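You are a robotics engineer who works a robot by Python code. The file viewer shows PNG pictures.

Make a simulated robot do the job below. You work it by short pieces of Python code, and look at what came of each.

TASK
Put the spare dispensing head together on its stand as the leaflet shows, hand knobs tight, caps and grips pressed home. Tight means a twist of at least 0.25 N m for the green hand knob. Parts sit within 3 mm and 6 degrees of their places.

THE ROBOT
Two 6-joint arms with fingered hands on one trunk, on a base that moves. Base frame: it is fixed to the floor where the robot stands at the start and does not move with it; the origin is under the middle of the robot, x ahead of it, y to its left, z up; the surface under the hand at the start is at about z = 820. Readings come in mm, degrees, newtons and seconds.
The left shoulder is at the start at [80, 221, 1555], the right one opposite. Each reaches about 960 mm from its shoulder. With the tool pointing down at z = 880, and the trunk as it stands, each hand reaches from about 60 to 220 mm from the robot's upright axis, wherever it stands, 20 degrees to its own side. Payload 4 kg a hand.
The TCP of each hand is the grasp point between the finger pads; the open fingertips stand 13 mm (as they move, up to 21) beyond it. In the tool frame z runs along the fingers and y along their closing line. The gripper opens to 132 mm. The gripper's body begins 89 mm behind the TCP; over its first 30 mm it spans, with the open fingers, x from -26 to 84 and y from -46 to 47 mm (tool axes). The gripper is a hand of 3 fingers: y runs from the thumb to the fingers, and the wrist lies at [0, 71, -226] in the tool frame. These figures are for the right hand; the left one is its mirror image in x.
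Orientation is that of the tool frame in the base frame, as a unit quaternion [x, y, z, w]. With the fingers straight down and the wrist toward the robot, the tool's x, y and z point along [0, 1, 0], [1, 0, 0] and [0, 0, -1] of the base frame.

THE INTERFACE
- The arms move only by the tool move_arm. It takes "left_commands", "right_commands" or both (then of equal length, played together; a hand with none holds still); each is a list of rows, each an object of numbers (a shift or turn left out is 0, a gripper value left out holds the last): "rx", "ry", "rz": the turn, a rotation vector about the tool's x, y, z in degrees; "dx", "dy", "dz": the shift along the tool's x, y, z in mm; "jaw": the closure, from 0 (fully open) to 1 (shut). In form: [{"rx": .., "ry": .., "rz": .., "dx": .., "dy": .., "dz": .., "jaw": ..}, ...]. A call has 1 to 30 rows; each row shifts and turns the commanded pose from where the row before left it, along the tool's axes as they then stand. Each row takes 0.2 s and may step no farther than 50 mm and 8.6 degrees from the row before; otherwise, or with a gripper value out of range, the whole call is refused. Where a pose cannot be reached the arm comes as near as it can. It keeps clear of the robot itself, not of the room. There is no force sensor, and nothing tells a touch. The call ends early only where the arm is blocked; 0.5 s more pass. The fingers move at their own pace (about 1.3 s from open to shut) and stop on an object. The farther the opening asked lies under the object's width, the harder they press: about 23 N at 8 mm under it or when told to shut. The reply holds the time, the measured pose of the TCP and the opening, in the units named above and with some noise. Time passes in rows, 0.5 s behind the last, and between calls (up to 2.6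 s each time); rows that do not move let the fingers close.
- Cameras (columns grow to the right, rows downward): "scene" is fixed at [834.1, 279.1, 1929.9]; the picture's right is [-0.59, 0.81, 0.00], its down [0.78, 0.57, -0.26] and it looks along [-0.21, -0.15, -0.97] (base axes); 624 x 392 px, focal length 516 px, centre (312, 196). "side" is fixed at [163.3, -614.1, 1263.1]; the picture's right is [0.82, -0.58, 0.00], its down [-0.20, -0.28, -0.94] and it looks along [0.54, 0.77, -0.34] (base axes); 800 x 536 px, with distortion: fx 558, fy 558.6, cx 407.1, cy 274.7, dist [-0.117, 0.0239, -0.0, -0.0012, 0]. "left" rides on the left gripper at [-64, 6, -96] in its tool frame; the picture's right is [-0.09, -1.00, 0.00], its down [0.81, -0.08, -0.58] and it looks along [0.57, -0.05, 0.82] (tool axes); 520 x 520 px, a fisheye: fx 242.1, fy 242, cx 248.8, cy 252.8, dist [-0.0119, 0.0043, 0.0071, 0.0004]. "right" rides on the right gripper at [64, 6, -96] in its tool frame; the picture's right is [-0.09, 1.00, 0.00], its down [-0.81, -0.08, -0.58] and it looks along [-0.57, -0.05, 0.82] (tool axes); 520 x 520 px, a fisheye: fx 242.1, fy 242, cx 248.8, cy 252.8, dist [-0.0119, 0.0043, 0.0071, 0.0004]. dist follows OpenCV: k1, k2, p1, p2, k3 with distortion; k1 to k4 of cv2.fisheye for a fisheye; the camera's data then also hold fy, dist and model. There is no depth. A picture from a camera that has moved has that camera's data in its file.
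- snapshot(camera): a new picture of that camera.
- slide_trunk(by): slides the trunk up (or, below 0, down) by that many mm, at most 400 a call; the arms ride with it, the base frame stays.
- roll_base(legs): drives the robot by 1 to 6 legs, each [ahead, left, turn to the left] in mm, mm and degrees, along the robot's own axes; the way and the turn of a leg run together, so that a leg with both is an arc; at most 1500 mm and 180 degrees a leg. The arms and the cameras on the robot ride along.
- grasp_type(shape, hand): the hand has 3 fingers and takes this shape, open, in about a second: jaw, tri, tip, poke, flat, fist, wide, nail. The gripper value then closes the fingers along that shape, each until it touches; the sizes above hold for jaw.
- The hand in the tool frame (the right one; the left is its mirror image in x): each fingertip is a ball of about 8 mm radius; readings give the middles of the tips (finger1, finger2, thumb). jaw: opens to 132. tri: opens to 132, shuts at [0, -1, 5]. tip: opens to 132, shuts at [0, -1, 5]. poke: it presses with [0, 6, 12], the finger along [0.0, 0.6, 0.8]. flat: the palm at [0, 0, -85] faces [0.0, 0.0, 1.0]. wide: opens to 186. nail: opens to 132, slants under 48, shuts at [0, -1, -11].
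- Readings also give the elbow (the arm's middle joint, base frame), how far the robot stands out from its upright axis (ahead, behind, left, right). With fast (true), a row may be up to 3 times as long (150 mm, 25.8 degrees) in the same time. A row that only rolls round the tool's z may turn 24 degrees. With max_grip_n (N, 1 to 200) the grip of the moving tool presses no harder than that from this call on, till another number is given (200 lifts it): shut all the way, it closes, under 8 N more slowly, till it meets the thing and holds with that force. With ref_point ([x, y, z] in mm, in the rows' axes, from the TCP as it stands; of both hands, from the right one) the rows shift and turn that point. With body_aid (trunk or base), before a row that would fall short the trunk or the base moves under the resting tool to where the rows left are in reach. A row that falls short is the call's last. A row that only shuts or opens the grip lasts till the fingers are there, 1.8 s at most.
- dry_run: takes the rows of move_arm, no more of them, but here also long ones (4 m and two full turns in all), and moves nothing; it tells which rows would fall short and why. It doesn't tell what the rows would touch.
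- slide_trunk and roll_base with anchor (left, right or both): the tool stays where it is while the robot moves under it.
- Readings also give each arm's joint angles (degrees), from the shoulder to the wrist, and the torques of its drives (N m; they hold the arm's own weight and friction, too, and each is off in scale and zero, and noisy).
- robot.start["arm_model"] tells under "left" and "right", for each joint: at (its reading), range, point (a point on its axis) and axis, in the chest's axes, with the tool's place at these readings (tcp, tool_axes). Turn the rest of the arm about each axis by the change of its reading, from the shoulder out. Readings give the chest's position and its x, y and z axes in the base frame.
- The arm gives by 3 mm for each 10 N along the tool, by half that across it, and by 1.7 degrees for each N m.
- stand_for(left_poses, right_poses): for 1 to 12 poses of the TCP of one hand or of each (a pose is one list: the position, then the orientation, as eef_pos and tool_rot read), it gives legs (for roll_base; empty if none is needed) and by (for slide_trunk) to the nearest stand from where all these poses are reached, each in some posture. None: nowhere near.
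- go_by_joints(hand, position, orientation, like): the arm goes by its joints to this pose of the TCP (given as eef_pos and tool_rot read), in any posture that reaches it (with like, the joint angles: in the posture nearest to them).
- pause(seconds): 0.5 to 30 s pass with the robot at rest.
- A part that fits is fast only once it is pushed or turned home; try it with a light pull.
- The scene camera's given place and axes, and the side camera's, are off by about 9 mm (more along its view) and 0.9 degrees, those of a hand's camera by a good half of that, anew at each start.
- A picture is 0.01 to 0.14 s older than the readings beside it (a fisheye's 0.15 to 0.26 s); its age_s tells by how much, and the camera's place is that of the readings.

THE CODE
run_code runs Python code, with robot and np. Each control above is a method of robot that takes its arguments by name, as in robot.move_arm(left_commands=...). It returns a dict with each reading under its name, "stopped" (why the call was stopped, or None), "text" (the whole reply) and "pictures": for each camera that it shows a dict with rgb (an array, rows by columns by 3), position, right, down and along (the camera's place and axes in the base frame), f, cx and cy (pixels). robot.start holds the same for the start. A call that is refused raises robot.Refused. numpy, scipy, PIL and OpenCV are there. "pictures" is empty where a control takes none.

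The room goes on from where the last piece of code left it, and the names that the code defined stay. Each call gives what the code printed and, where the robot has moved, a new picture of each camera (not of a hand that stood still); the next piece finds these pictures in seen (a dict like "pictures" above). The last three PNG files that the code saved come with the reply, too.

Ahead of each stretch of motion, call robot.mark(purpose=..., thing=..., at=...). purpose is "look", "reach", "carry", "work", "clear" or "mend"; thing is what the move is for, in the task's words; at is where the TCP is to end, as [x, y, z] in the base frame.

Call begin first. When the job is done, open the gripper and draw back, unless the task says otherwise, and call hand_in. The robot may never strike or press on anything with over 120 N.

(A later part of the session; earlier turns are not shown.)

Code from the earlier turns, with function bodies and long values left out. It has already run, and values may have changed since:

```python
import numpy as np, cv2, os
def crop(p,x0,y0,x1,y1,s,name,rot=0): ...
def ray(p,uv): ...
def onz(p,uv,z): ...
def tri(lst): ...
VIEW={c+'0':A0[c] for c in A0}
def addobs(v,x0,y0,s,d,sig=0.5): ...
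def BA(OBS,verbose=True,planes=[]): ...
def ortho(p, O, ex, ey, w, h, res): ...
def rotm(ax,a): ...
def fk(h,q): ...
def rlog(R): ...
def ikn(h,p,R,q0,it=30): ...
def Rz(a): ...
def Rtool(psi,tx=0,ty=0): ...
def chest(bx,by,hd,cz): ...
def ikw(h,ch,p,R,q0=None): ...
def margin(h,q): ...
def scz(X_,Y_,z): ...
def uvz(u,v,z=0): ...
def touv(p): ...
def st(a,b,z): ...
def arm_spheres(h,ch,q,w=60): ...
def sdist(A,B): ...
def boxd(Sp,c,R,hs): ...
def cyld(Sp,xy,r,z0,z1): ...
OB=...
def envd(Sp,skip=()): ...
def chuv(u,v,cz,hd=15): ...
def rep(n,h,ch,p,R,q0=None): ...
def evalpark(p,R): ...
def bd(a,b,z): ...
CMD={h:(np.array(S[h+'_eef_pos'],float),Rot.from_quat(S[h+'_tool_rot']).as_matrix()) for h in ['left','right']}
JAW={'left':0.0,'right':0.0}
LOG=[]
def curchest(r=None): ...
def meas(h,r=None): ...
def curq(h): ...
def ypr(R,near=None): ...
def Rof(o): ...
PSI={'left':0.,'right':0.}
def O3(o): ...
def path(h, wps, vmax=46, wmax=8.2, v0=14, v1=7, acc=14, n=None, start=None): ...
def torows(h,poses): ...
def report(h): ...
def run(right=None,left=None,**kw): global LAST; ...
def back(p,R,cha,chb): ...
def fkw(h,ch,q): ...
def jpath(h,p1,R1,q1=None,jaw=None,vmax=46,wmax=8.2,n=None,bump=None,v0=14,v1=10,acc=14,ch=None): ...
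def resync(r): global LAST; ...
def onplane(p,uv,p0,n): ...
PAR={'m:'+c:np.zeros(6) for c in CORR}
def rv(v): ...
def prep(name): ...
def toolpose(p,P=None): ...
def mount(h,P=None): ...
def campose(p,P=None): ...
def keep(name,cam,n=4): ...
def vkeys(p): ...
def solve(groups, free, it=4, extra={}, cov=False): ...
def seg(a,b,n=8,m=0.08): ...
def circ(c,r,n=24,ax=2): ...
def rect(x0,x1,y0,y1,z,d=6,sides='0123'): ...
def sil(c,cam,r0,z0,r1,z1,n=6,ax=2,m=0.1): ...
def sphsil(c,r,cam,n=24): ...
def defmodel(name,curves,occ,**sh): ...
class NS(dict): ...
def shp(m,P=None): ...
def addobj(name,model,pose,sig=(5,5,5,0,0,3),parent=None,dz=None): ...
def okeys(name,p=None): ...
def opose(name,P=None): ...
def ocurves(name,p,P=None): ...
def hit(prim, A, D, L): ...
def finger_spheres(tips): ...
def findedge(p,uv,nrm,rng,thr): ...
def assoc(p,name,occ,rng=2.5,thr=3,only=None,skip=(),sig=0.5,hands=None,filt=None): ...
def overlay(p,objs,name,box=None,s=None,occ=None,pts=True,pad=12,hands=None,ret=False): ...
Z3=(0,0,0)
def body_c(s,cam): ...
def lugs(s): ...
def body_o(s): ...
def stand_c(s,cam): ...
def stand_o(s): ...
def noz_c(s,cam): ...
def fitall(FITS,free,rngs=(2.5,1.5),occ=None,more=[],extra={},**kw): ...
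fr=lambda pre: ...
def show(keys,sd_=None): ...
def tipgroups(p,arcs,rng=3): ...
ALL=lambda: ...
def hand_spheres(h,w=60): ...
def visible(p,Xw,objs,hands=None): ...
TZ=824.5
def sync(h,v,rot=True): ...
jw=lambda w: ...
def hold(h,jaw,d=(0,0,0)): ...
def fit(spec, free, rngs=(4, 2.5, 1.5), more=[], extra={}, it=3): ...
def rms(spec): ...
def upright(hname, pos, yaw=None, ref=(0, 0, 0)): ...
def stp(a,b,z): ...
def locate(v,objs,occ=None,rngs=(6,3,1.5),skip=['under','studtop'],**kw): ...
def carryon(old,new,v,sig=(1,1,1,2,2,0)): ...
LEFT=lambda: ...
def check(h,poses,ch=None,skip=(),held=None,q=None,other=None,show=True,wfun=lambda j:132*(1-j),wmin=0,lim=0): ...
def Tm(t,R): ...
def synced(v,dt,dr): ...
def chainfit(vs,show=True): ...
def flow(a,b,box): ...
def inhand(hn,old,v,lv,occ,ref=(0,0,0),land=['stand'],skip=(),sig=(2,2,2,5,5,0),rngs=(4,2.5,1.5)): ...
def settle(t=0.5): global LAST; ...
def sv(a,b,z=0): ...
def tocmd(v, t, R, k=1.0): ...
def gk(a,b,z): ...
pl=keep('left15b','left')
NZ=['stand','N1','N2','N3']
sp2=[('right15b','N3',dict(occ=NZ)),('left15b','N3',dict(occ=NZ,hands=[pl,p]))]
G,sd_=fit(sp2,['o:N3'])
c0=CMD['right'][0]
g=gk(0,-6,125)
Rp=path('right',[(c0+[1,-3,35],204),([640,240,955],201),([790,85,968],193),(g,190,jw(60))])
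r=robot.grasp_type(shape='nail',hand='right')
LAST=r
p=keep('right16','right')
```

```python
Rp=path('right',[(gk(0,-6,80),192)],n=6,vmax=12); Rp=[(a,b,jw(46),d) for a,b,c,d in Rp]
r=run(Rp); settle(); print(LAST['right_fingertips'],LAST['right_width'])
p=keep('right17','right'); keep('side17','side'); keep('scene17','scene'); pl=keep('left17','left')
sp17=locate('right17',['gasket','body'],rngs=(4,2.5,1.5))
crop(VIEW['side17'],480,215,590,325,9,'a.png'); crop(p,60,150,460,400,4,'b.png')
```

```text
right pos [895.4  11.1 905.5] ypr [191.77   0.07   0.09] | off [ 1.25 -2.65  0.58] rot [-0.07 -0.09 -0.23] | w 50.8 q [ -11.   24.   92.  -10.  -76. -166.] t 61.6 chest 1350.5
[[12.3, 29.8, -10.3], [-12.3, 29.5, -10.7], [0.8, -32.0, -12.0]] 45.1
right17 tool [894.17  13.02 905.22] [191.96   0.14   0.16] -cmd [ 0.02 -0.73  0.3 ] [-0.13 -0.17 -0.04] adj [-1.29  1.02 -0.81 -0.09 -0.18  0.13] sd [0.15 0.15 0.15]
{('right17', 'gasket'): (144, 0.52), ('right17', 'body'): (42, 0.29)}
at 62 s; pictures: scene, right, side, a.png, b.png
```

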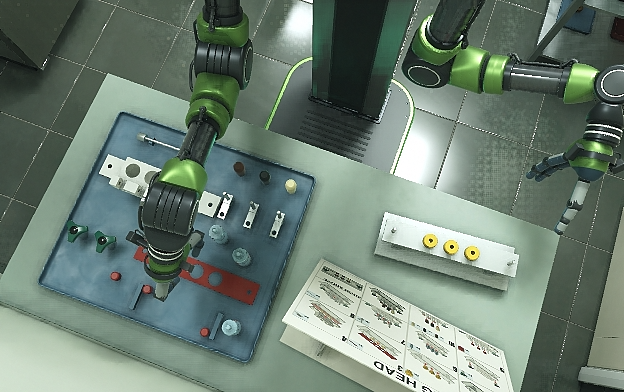

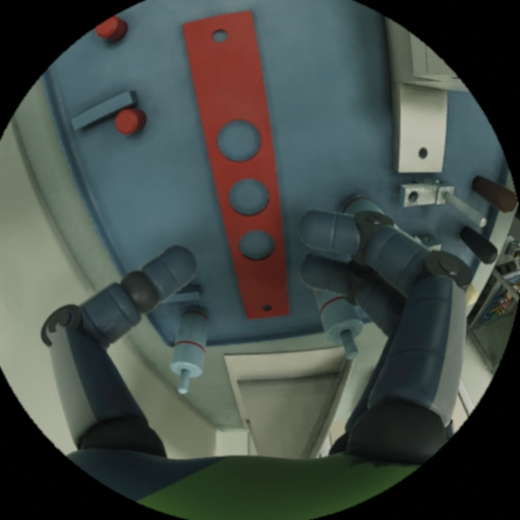

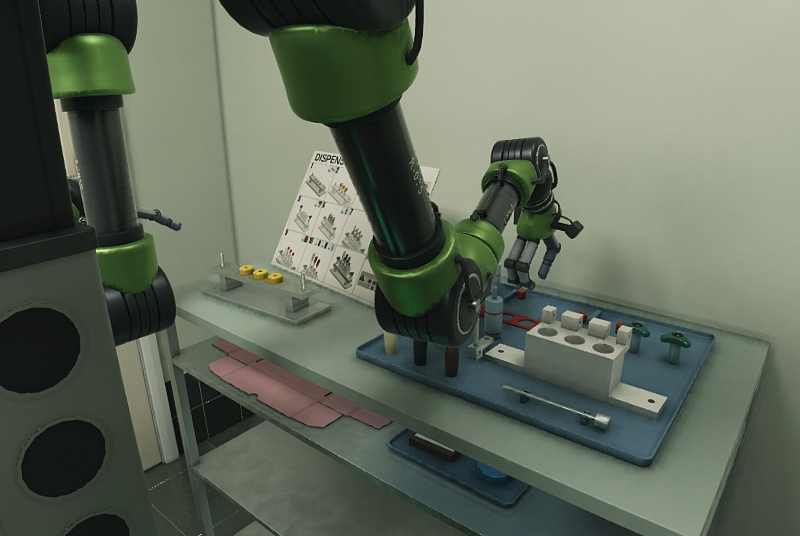

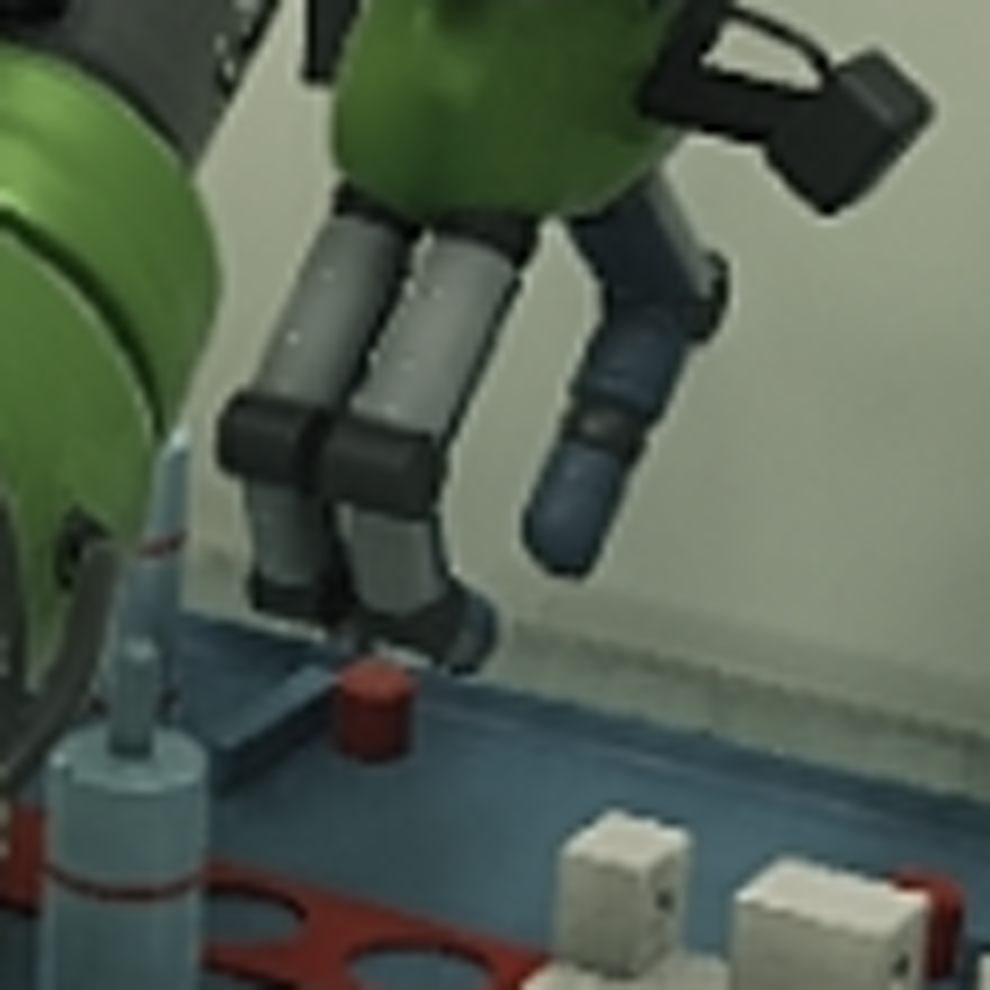

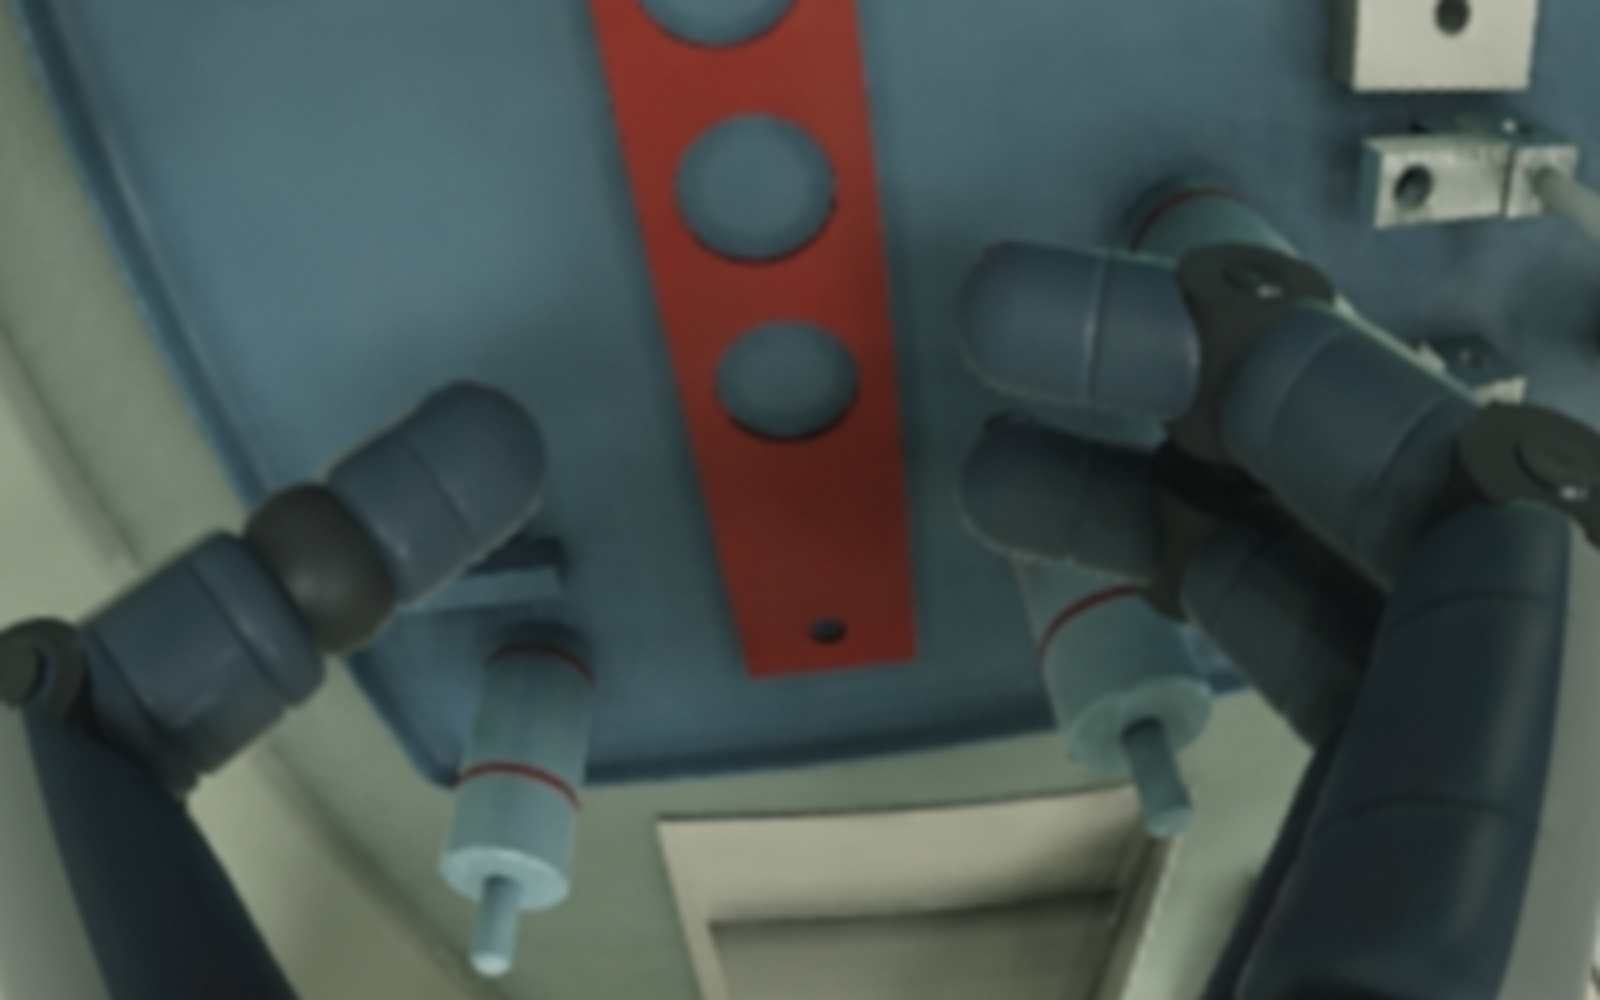

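```python
p=VIEW['right17']; t,R=toolpose(p); sd17=VIEW['side17']
crop(p,380,225,500,325,9,'a.png')
for n,(a,b) in dict(pip=(446.3,263.8),dip=(373.75,219.5)).items():
    for x in [20,23]: print(n,x,R.T@(onplane(p,(a,b),t+R[:,0]*x,R[:,0])-t))
def pis_c(s,cam):
    return dict(top=circ((0,0,s.H-s.ch),s.R,28),side=sil(Z3,cam,s.R,s.z1+3,s.R,s.z2-3,5)+sil(Z3,cam,s.R,s.z2+3,s.R,s.H-s.ch,4),stem=sil(Z3,cam,s.r,s.H+1,s.r,s.L-1,4),tip=circ((0,0,s.L-.7),s.r,12),bot=circ((0,0,s.cb),s.R,28))
defmodel('pis',pis_c,lambda s:[('c',Z3,s.R,s.cb,s.H-s.ch,2),('c',Z3,s.R-s.ch*1.2,0,s.H,2),('c',Z3,s.r,0,s.L,2)],H=(73,3),ch=(1,.5),R=14.3,z1=(9,0),z2=(46,0),r=3.7,L=(93.5,2),cb=(2,1))
for k in ['p1','p2','p3']: addobj(k,'pis',np.r_[PAR['x:'+k][:2],0,0,0,0],(5,5,0,0,0,0),'tray')
PS=['p1','p2','p3']
spP=[(v,o,dict(occ=PS+['body'])) for v,os_ in [('right13',['p2','p3']),('right16',PS),('right17',PS),('side2',PS),('scene2',PS),('left0',['p2','p3']),('right2',['p1','p2']),('right3',['p1'])] for o in os_]
G,sd_=fit(spP,['o:p1','o:p2','o:p3','s:pis'],(3,2,1.5)); show(['o:p1','o:p2','o:p3','s:pis'],sd_); rms(spP)
tg_,Rg_=opose('gasket')
for k in PS: print(k,Rg_.T@(opose(k)[0]-tg_))
overlay(VIEW['side2'],PS,'b.png'); overlay(VIEW['right13'],['p2','p3'],'c.png')
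```

```text
pip 20 [ 20.    63.35 -49.14]
pip 23 [ 23.    59.23 -52.37]
dip 20 [ 20.    49.92 -19.32]
dip 23 [ 23.    46.79 -24.73]
o:p1 [804.08  18.36   0.     0.     0.     0.  ] [0.07 0.09]
o:p2 [812.67  87.11   0.     0.     0.     0.  ] [0.05 0.05]
o:p3 [936.36 157.73   0.     0.     0.     0.  ] [0.07 0.08]
s:pis {'H': 72.42, 'ch': 1.01, 'R': 15.02, 'z1': 9.0, 'z2': 46.0, 'r': 4.22, 'L': 93.8, 'cb': 1.2}
{('right13', 'p2'): (38, 0.88), ('right13', 'p3'): (37, 0.61), ('right16', 'p1'): (40, 0.58), ('right16', 'p2'): (62, 0.61), ('right16', 'p3'): (63, 0.54), ('right17', 'p1'): (12, 0.64), ('right17', 'p2'): (33, 0.47), ('right17', 'p3'): (64, 0.4), ('side2', 'p1'): (66, 0.41), ('side2', 'p2'): (64, 0.54), ('side2', 'p3'): (58, 0.51), ('scene2', 'p1'): (79, 0.63), ('scene2', 'p2'): (79, 0.6), ('scene2', 'p3'): (81, 0.63), ('left0', 'p2'): (66, 0.37), ('left0', 'p3'): (71, 0.35), ('right2', 'p1'): (69, 0.48), ('right2', 'p2'): (63, 0.56), ('right3', 'p1'): (53, 0.59)}
p1 [-85.92  21.39   0.  ]
p2 [-60.1   85.69   0.  ]
p3 [ 77.5  122.48   0.  ]
b.png side2 box [450, 240, 515, 352] s 9
c.png right13 box [0, 39, 272, 273] s 4
at 62 s; pictures: a.png, b.png, c.png
```

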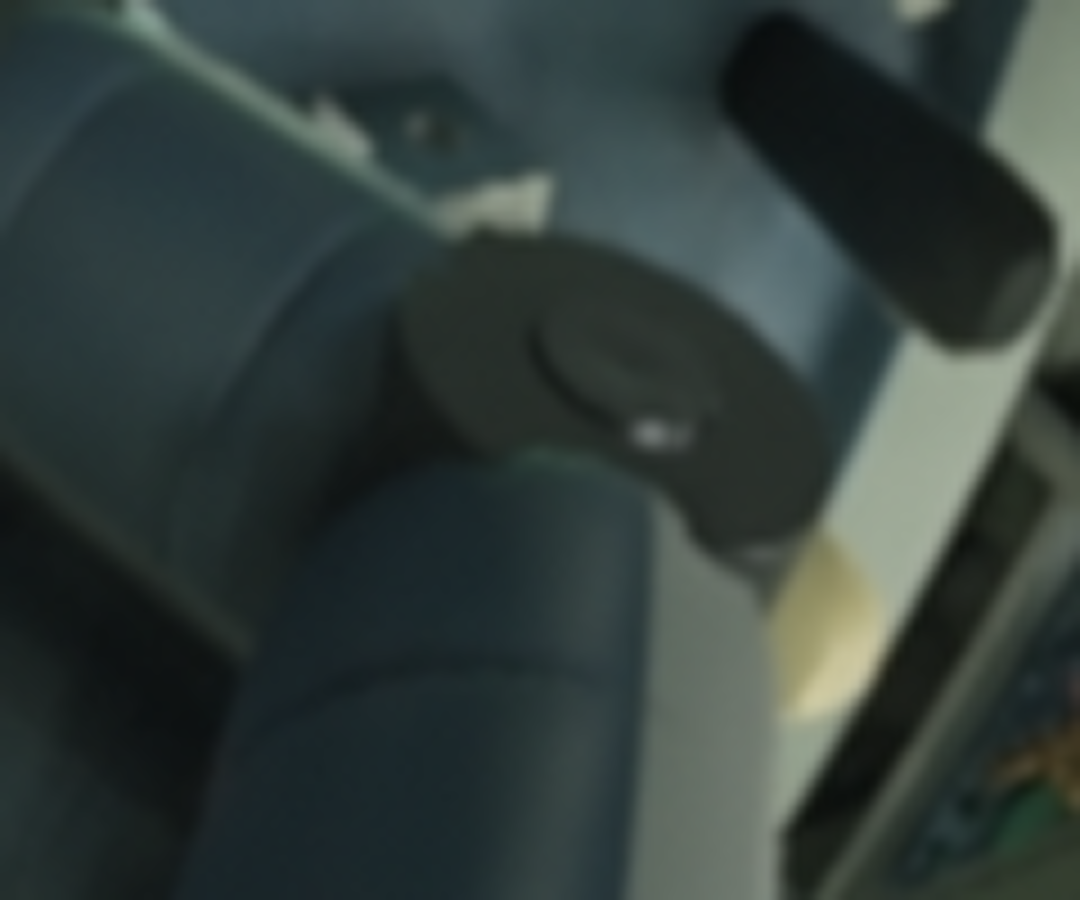

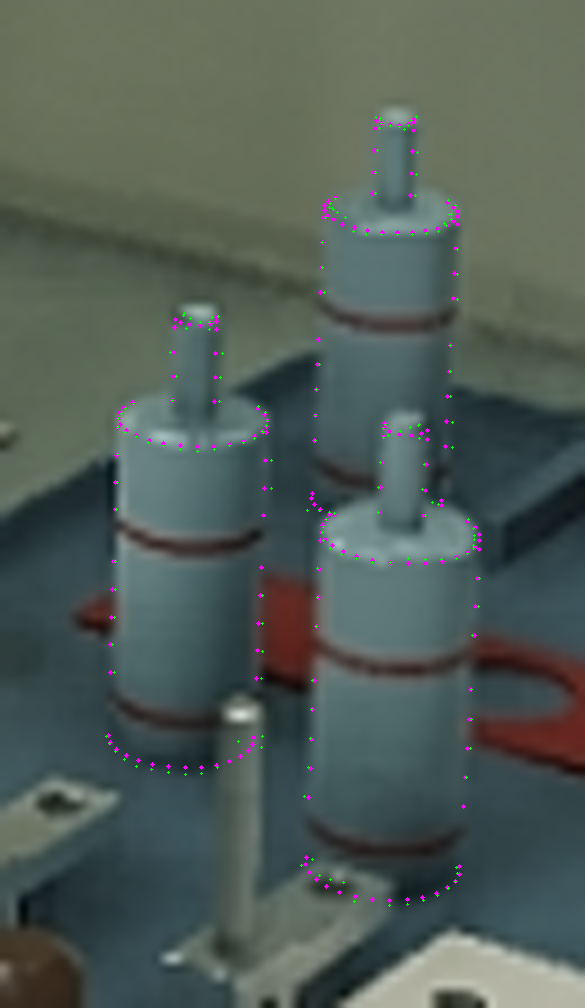

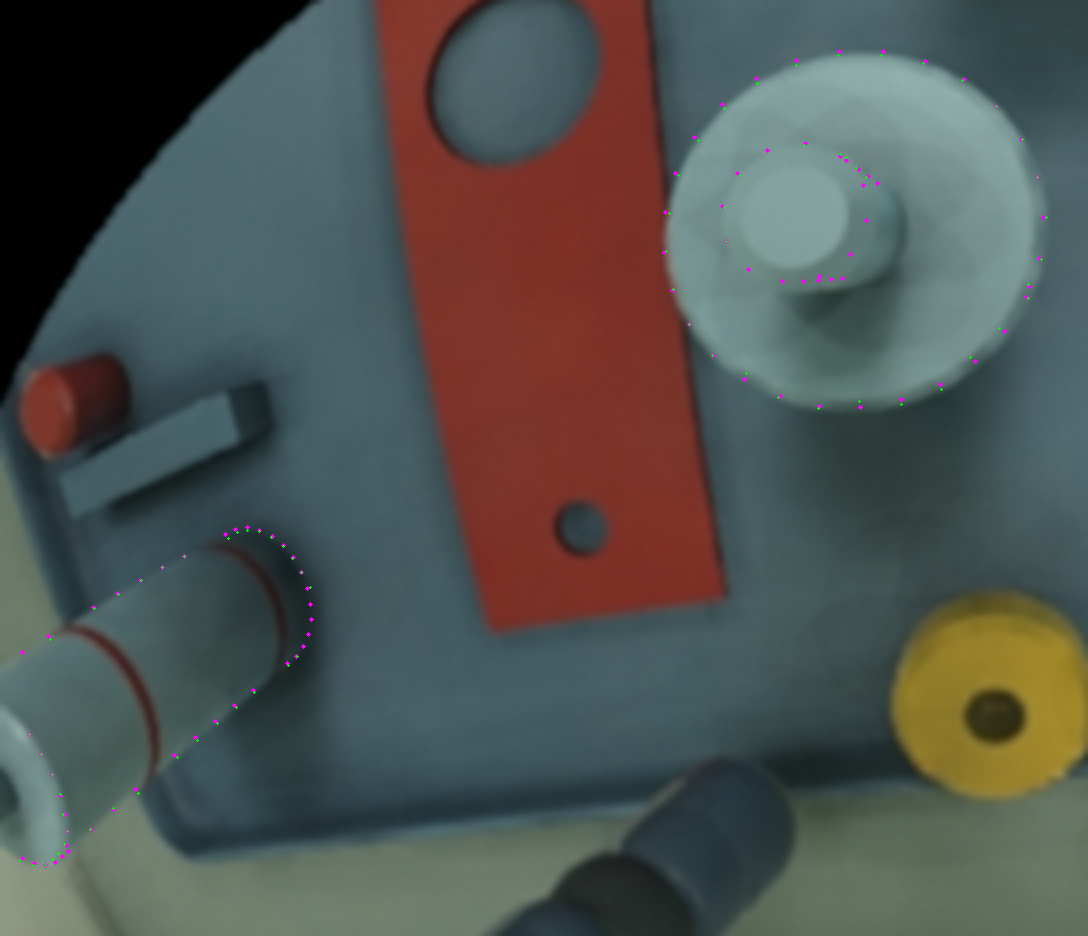

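```python
for k in PS: OB[k]=('c',opose(k)[0][:2],15,TZ,899); OB[k+'s']=('c',opose(k)[0][:2],4.2,TZ,919)
g=gk(0,-11,7); off=np.array([0,-.7,0])
Rp=path('right',[(gk(0.5,-11,55)-off,194.4),(g-off,194.5)],vmax=18,v0=10,v1=5)
print([np.round(margin('right',ikw('right',curchest(),a,b,curq('right'))[0]).min(),1) for a,b,c,d in Rp]); print(robot.dry_run(right_commands=torows('right',Rp))['text'])
r=run(Rp); settle(); print(LAST['right_fingertips'],LAST['right_width'])
p=keep('right18','right'); keep('side18','side'); keep('scene18','scene')
sp18=locate('right18',['gasket'],rngs=(4,2.5,1.5)); t,R=toolpose(p); print('gasket in tool',R.T@(gk(0,0,0)-t))
crop(p,130,150,400,350,5,'b.png')
```

```text
[np.float64(3.9), np.float64(3.4), np.float64(3.7), np.float64(4.1), np.float64(4.3)]
every row is in reach
right fingertips at the last pose, as now bent (base frame): [[868.0, -10.0, 843.0], [863.0, 13.0, 843.0], [926.0, 17.0, 844.0]]
right pos [895.5   8.6 832.1] ypr [194.22   0.41  -0.03] | off [ 0.08 -1.02  0.18] rot [ 0.13 -0.39 -0.28] | w 46.1 q [ -10.   20.   84.   -8.  -64. -168.] t 63.6 chest 1350.5
[[12.6, 31.2, -11.3], [-12.3, 31.0, -11.0], [0.8, -32.0, -12.0]] 46.1
right18 tool [895.43   9.63 831.69] [194.29   0.37   0.22] -cmd [ 0.01  0.01 -0.23] [-0.12 -0.41 -0.21] adj [ 0.01  0.25 -0.23 -0.21 -0.08  0.05] sd [0.05 0.1  0.14]
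{('right18', 'gasket'): (118, 0.61)}
gasket in tool [-10.34   0.32   6.73]
at 64 s; pictures: scene, right, side, b.png
```

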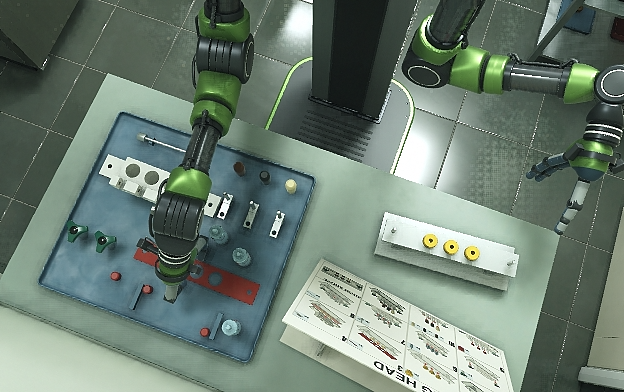

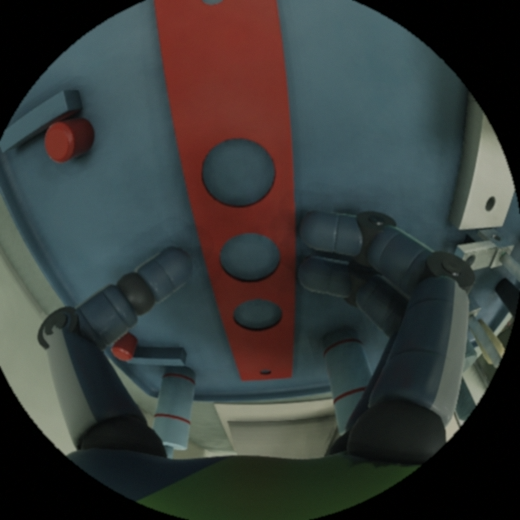

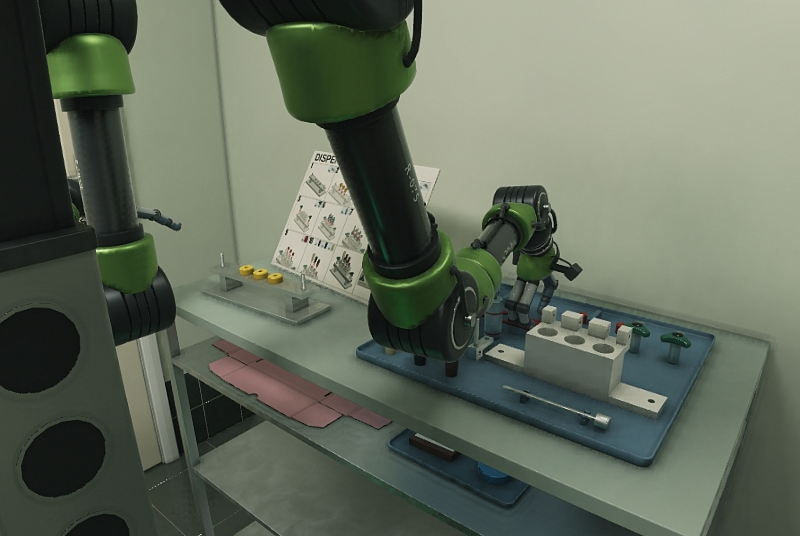

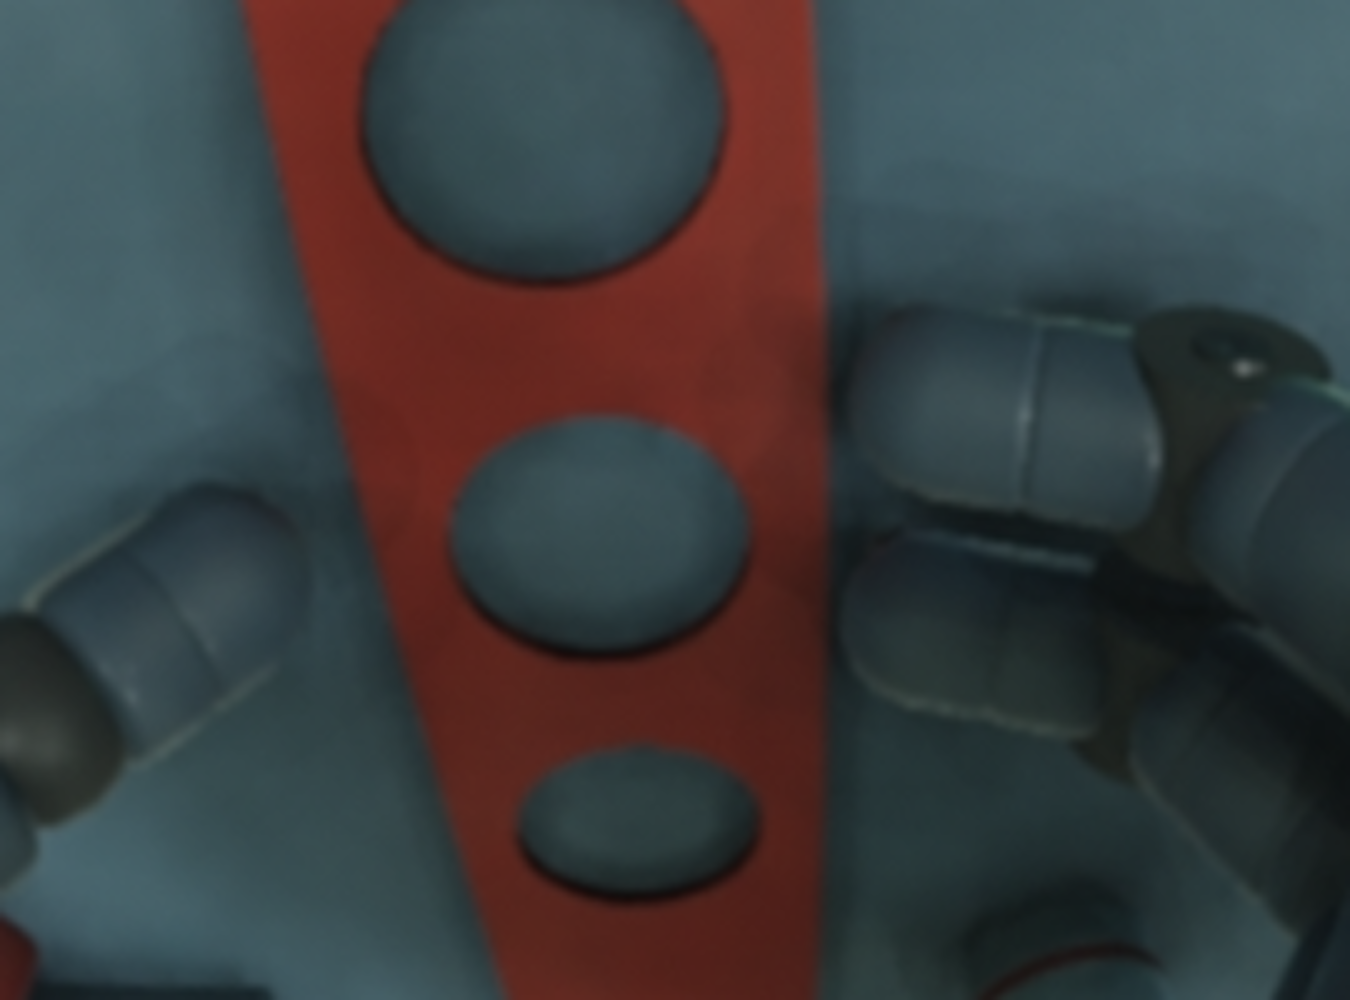

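```python
c0=CMD['right'][0]
Rp=path('right',[(c0+[-.5,0,-8.5],None)],vmax=4,v0=4,v1=3)
r=run(Rp); print(LAST['right_fingertips'],LAST['right_width'],LAST['right_joint torques'])
p=keep('right19','right')
sp19=locate('right19',['gasket'],rngs=(4,2.5,1.5)); t,R=toolpose(p); print('gasket in tool',R.T@(gk(0,0,0)-t))
crop(p,130,150,400,350,5,'b.png')
```

```text
right pos [896.    9.7 824.9] ypr [194.22   0.41  -0.03] | off [1.08 0.08 1.48] rot [ 0.13 -0.39 -0.28] | w 46.1 q [ -11.   20.   82.   -8.  -63. -167.] t 65.1 chest 1350.5
[[12.6, 31.2, -11.3], [-12.3, 31.0, -11.0], [0.8, -32.0, -12.0]] 46.1 [1.37, 14.48, 0.03, 9.18, -0.1, 0.56, 0.21]
right19 tool [895.74   8.09 825.83] [194.26   0.32   0.13] -cmd [ 0.82 -1.53  2.41] [-0.05 -0.34 -0.24] adj [ 0.29 -1.19  1.06 -0.13 -0.04  0.04] sd [0.05 0.15 0.14]
{('right19', 'gasket'): (104, 0.55)}
gasket in tool [-11.88   0.21   0.88]
at 65 s; pictures: scene, right, side, b.png
```

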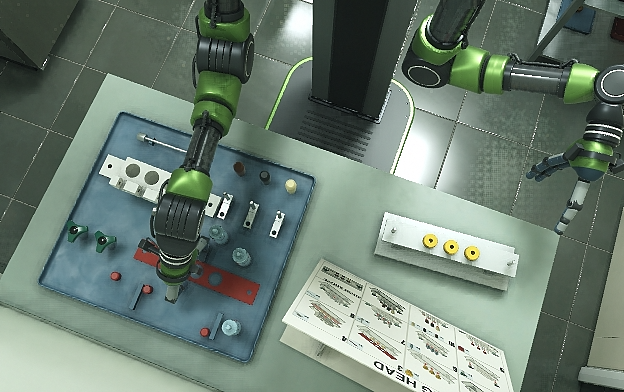

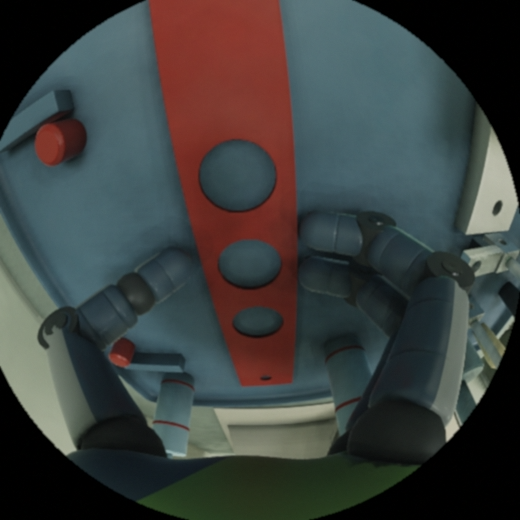

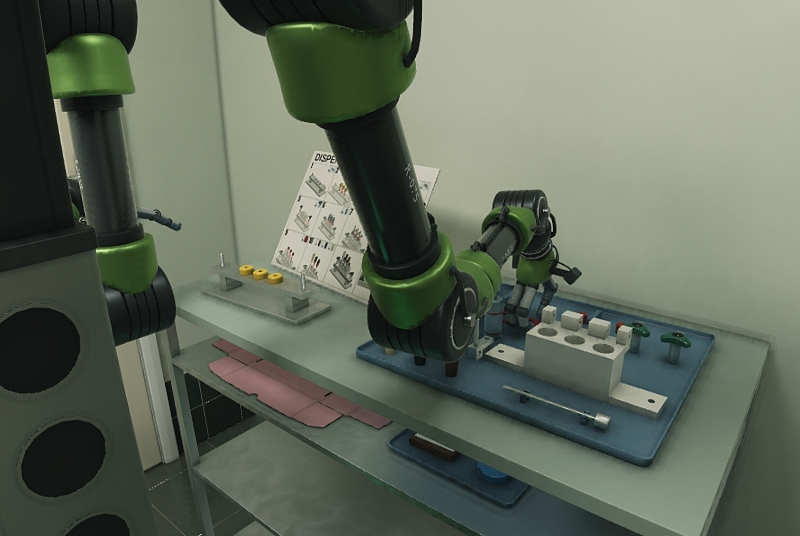

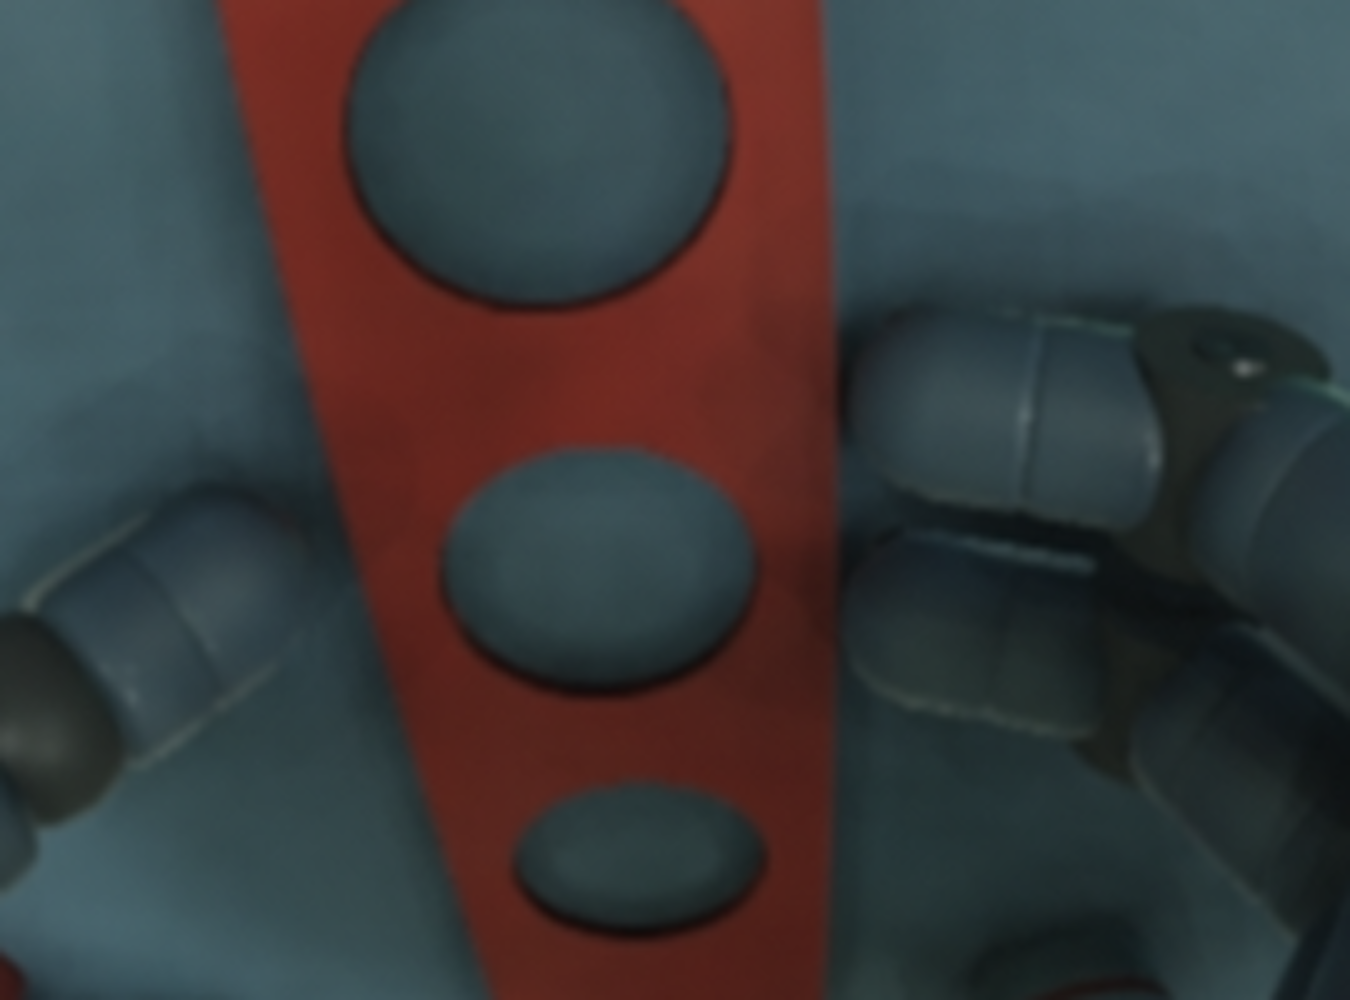

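```python
settle(); print(LAST['right_eef_pos'],LAST['right_fingertips'],LAST['right_width'],LAST['right_joint torques'])
p=keep('right20','right')
sp20=locate('right20',['gasket'],rngs=(4,2.5,1.5)); t,R=toolpose(p); print('gasket in tool',R.T@(gk(0,0,0)-t))
print(flow(VIEW['right19']['rgb'],p['rgb'],(215,230,285,340)),flow(VIEW['right18']['rgb'],p['rgb'],(305,215,350,250)),flow(VIEW['right18']['rgb'],p['rgb'],(140,250,190,300)))
for r_,_ in LOG[-5:]: print(r_['time'],r_['right_joint torques'])
```

```text
[895.9, 9.7, 824.7] [[12.6, 31.2, -11.3], [-12.3, 31.0, -11.0], [0.8, -32.0, -12.0]] 46.1 [1.86, 15.01, -0.56, 9.37, -0.16, 0.49, 0.13]
right20 tool [895.27   9.97 824.04] [194.27   0.34   0.24] -cmd [0.35 0.35 0.62] [-0.14 -0.39 -0.23] adj [-0.09  0.69 -0.53 -0.24 -0.08  0.05] sd [0.04 0.1  0.12]
{('right20', 'gasket'): (121, 0.63)}
gasket in tool [-9.94  0.2  -0.92]
[-0.12  1.85] [ 0.08 -0.07] [-0.47 -0.4 ]
55.4 [1.29, 20.07, -0.55, 9.28, -0.4, 0.39, 0.13]
58.9 [1.96, 17.05, -0.24, 8.52, -0.24, 0.57, 0.16]
61.6 [1.27, 15.53, -0.53, 9.57, -0.15, 0.6, 0.16]
63.6 [1.3, 14.41, -0.43, 9.16, -0.18, 0.55, 0.14]
65.1 [1.37, 14.48, 0.03, 9.18, -0.1, 0.56, 0.21]
at 66 s; pictures: scene, side
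```

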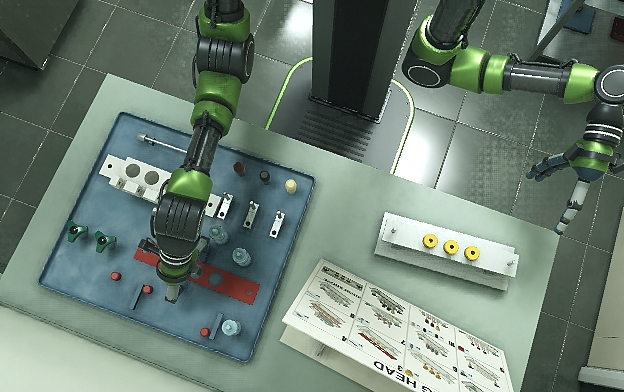

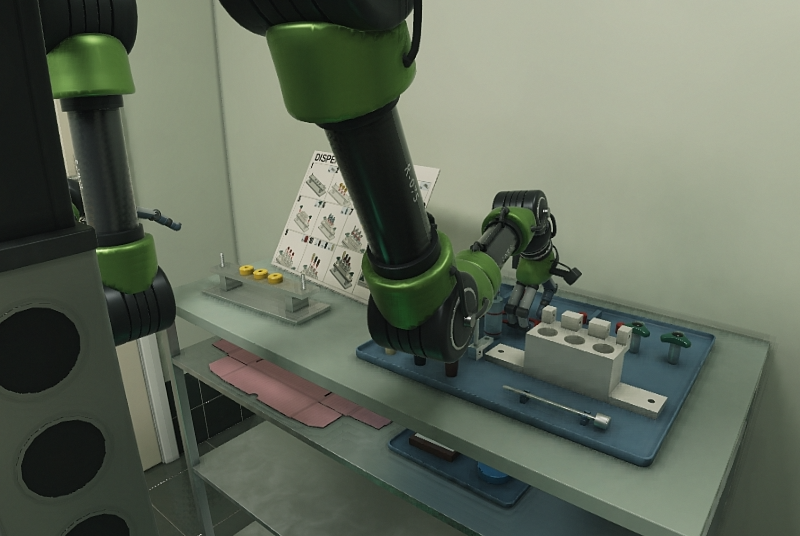

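```python
r=run(hold('right',JAW['right'],(0,0,-2.5))); settle(); print(LAST['right_eef_pos'],LAST['right_fingertips'],LAST['right_width'],LAST['right_joint torques'])
p=keep('right21','right')
sp21=locate('right21',['gasket'],rngs=(4,2.5,1.5)); t,R=toolpose(p); print('gasket in tool',R.T@(gk(0,0,0)-t))
print(flow(VIEW['right20']['rgb'],p['rgb'],(215,230,285,340)),flow(VIEW['right20']['rgb'],p['rgb'],(305,215,350,250)),flow(VIEW['right20']['rgb'],p['rgb'],(140,250,190,300)))
```

```text
right pos [894.9   9.9 823.9] ypr [194.22   0.32   0.04] | off [-0.02  0.28  2.98] rot [ 0.04 -0.32 -0.28] | w 46.1 q [ -11.   20.   82.   -8.  -63. -167.] t 66.0 chest 1350.5
[894.8, 9.9, 823.7] [[12.6, 31.2, -11.3], [-12.3, 31.0, -11.0], [0.8, -32.0, -12.0]] 46.8 [1.05, 12.81, -0.72, 8.47, 0.05, 0.24, 0.23]
right21 tool [895.43  10.12 822.4 ] [194.26   0.45   0.24] -cmd [0.51 0.51 1.47] [-0.12 -0.49 -0.24] adj [-0.05  0.72 -1.09 -0.25 -0.08  0.03] sd [0.04 0.09 0.12]
{('right21', 'gasket'): (117, 0.6)}
gasket in tool [-9.82  0.38 -2.57]
[0.61 2.01] [-0.14  0.08] [-0.07  0.34]
at 66 s; pictures: scene, side
```

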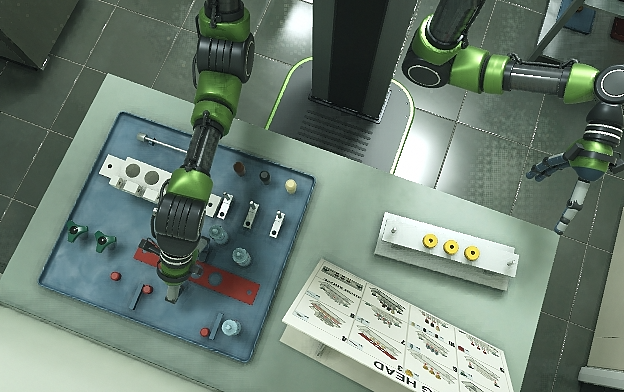

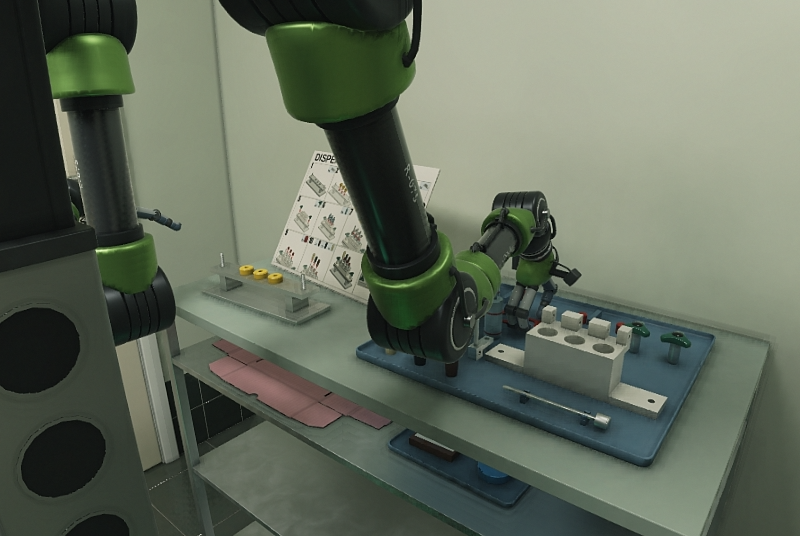

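```python
r=run(hold('right',1.0),max_grip_n=5); print(LAST['right_fingertips'],LAST['right_width'],LAST['right_joint torques'])
p=keep('right22','right'); crop(p,130,150,400,350,5,'b.png')
```

```text
right pos [896.6   9.7 824.1] ypr [194.22   0.68  -0.24] | off [1.68 0.08 3.18] rot [ 0.4  -0.6  -0.28] | w 33.6 q [ -10.   20.   82.   -8.  -63. -167.] t 67.7 chest 1350.9
[[12.7, 29.5, -10.4], [-12.7, 29.0, -11.1], [0.7, -23.1, -11.5]] 33.6 [1.89, 9.69, -0.25, 7.53, 0.07, -0.78, 0.21]
at 68 s; pictures: scene, right, side, b.png
```

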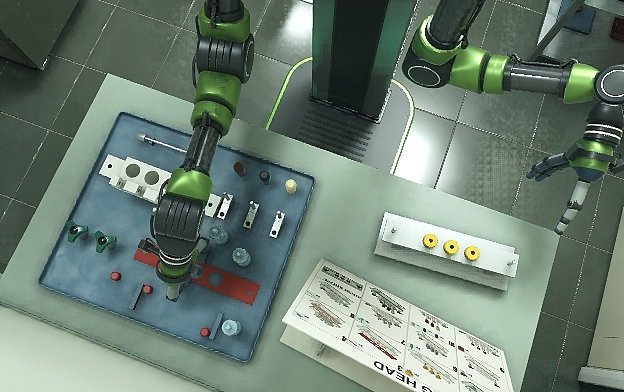

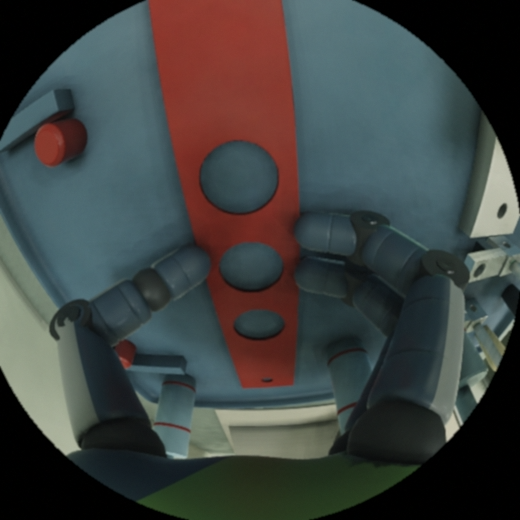

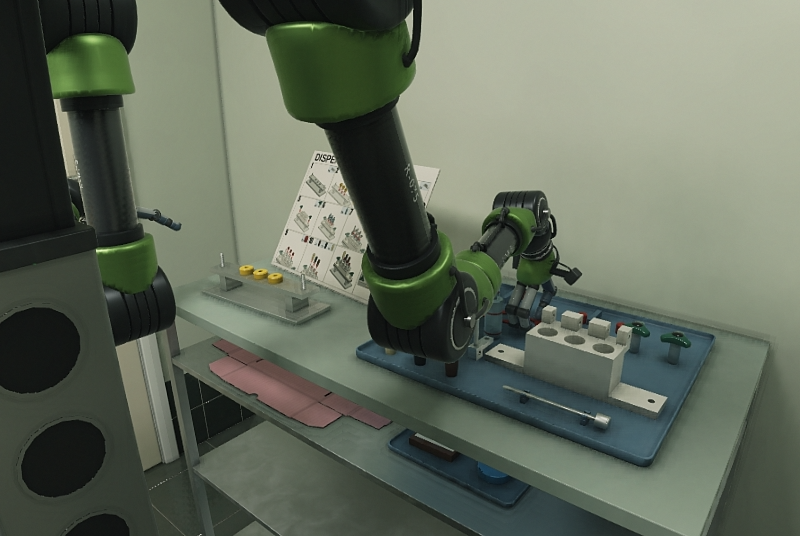

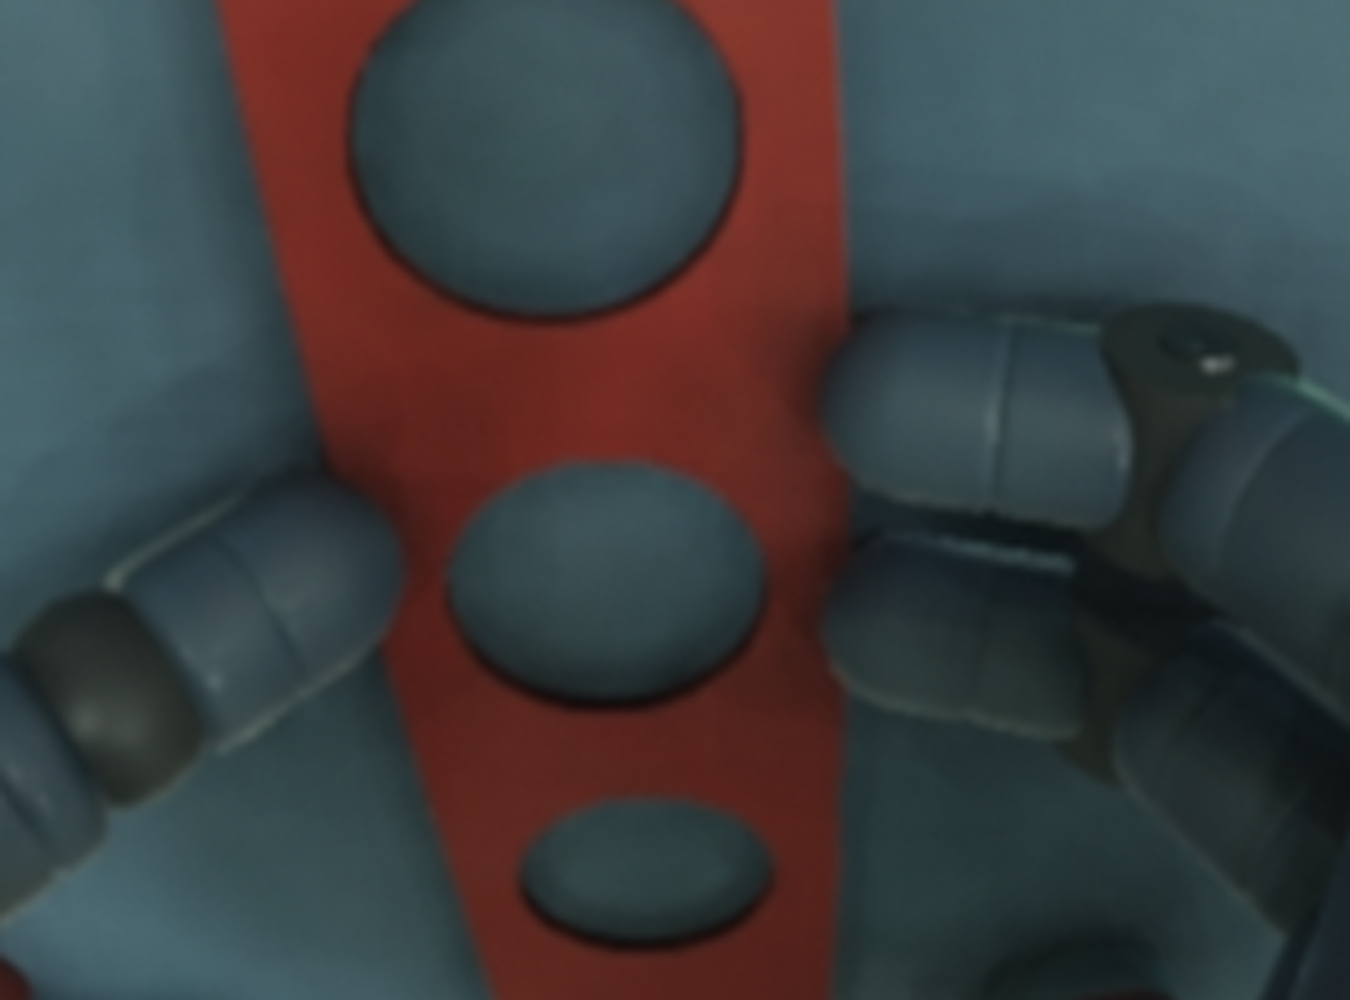

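```python
c0=CMD['right'][0]; Rc=CMD['right'][1]; ps=PSI['right']
robot.mark(purpose='carry',thing='red gasket',at=stp(0,-10,10).tolist())
Rp=[(c0+[0,0,z],Rc,1.0,ps) for z in [1.5,3,6,12,20,27]]
r=run(Rp); settle(); print(LAST['right_fingertips'],LAST['right_width'],LAST['right_joint torques'])
p=keep('right23','right'); keep('side23','side'); keep('scene23','scene'); crop(p,130,150,400,400,4,'b.png'); crop(VIEW['side23'],440,260,600,360,7,'a.png')
```

```text
right pos [894.2   8.7 847.9] ypr [194.22   0.32   0.04] | off [-0.72 -0.92 -0.02] rot [ 0.04 -0.32 -0.28] | w 33.7 q [ -10.   21.   86.   -8.  -67. -168.] t 69.4 chest 1350.9
[[12.0, 28.8, -10.4], [-12.7, 29.0, -11.1], [0.7, -23.1, -11.5]] 33.7 [1.14, 16.27, -0.53, 9.51, -0.13, 0.5, 0.2]
at 70 s; pictures: scene, right, side, b.png, a.png
```

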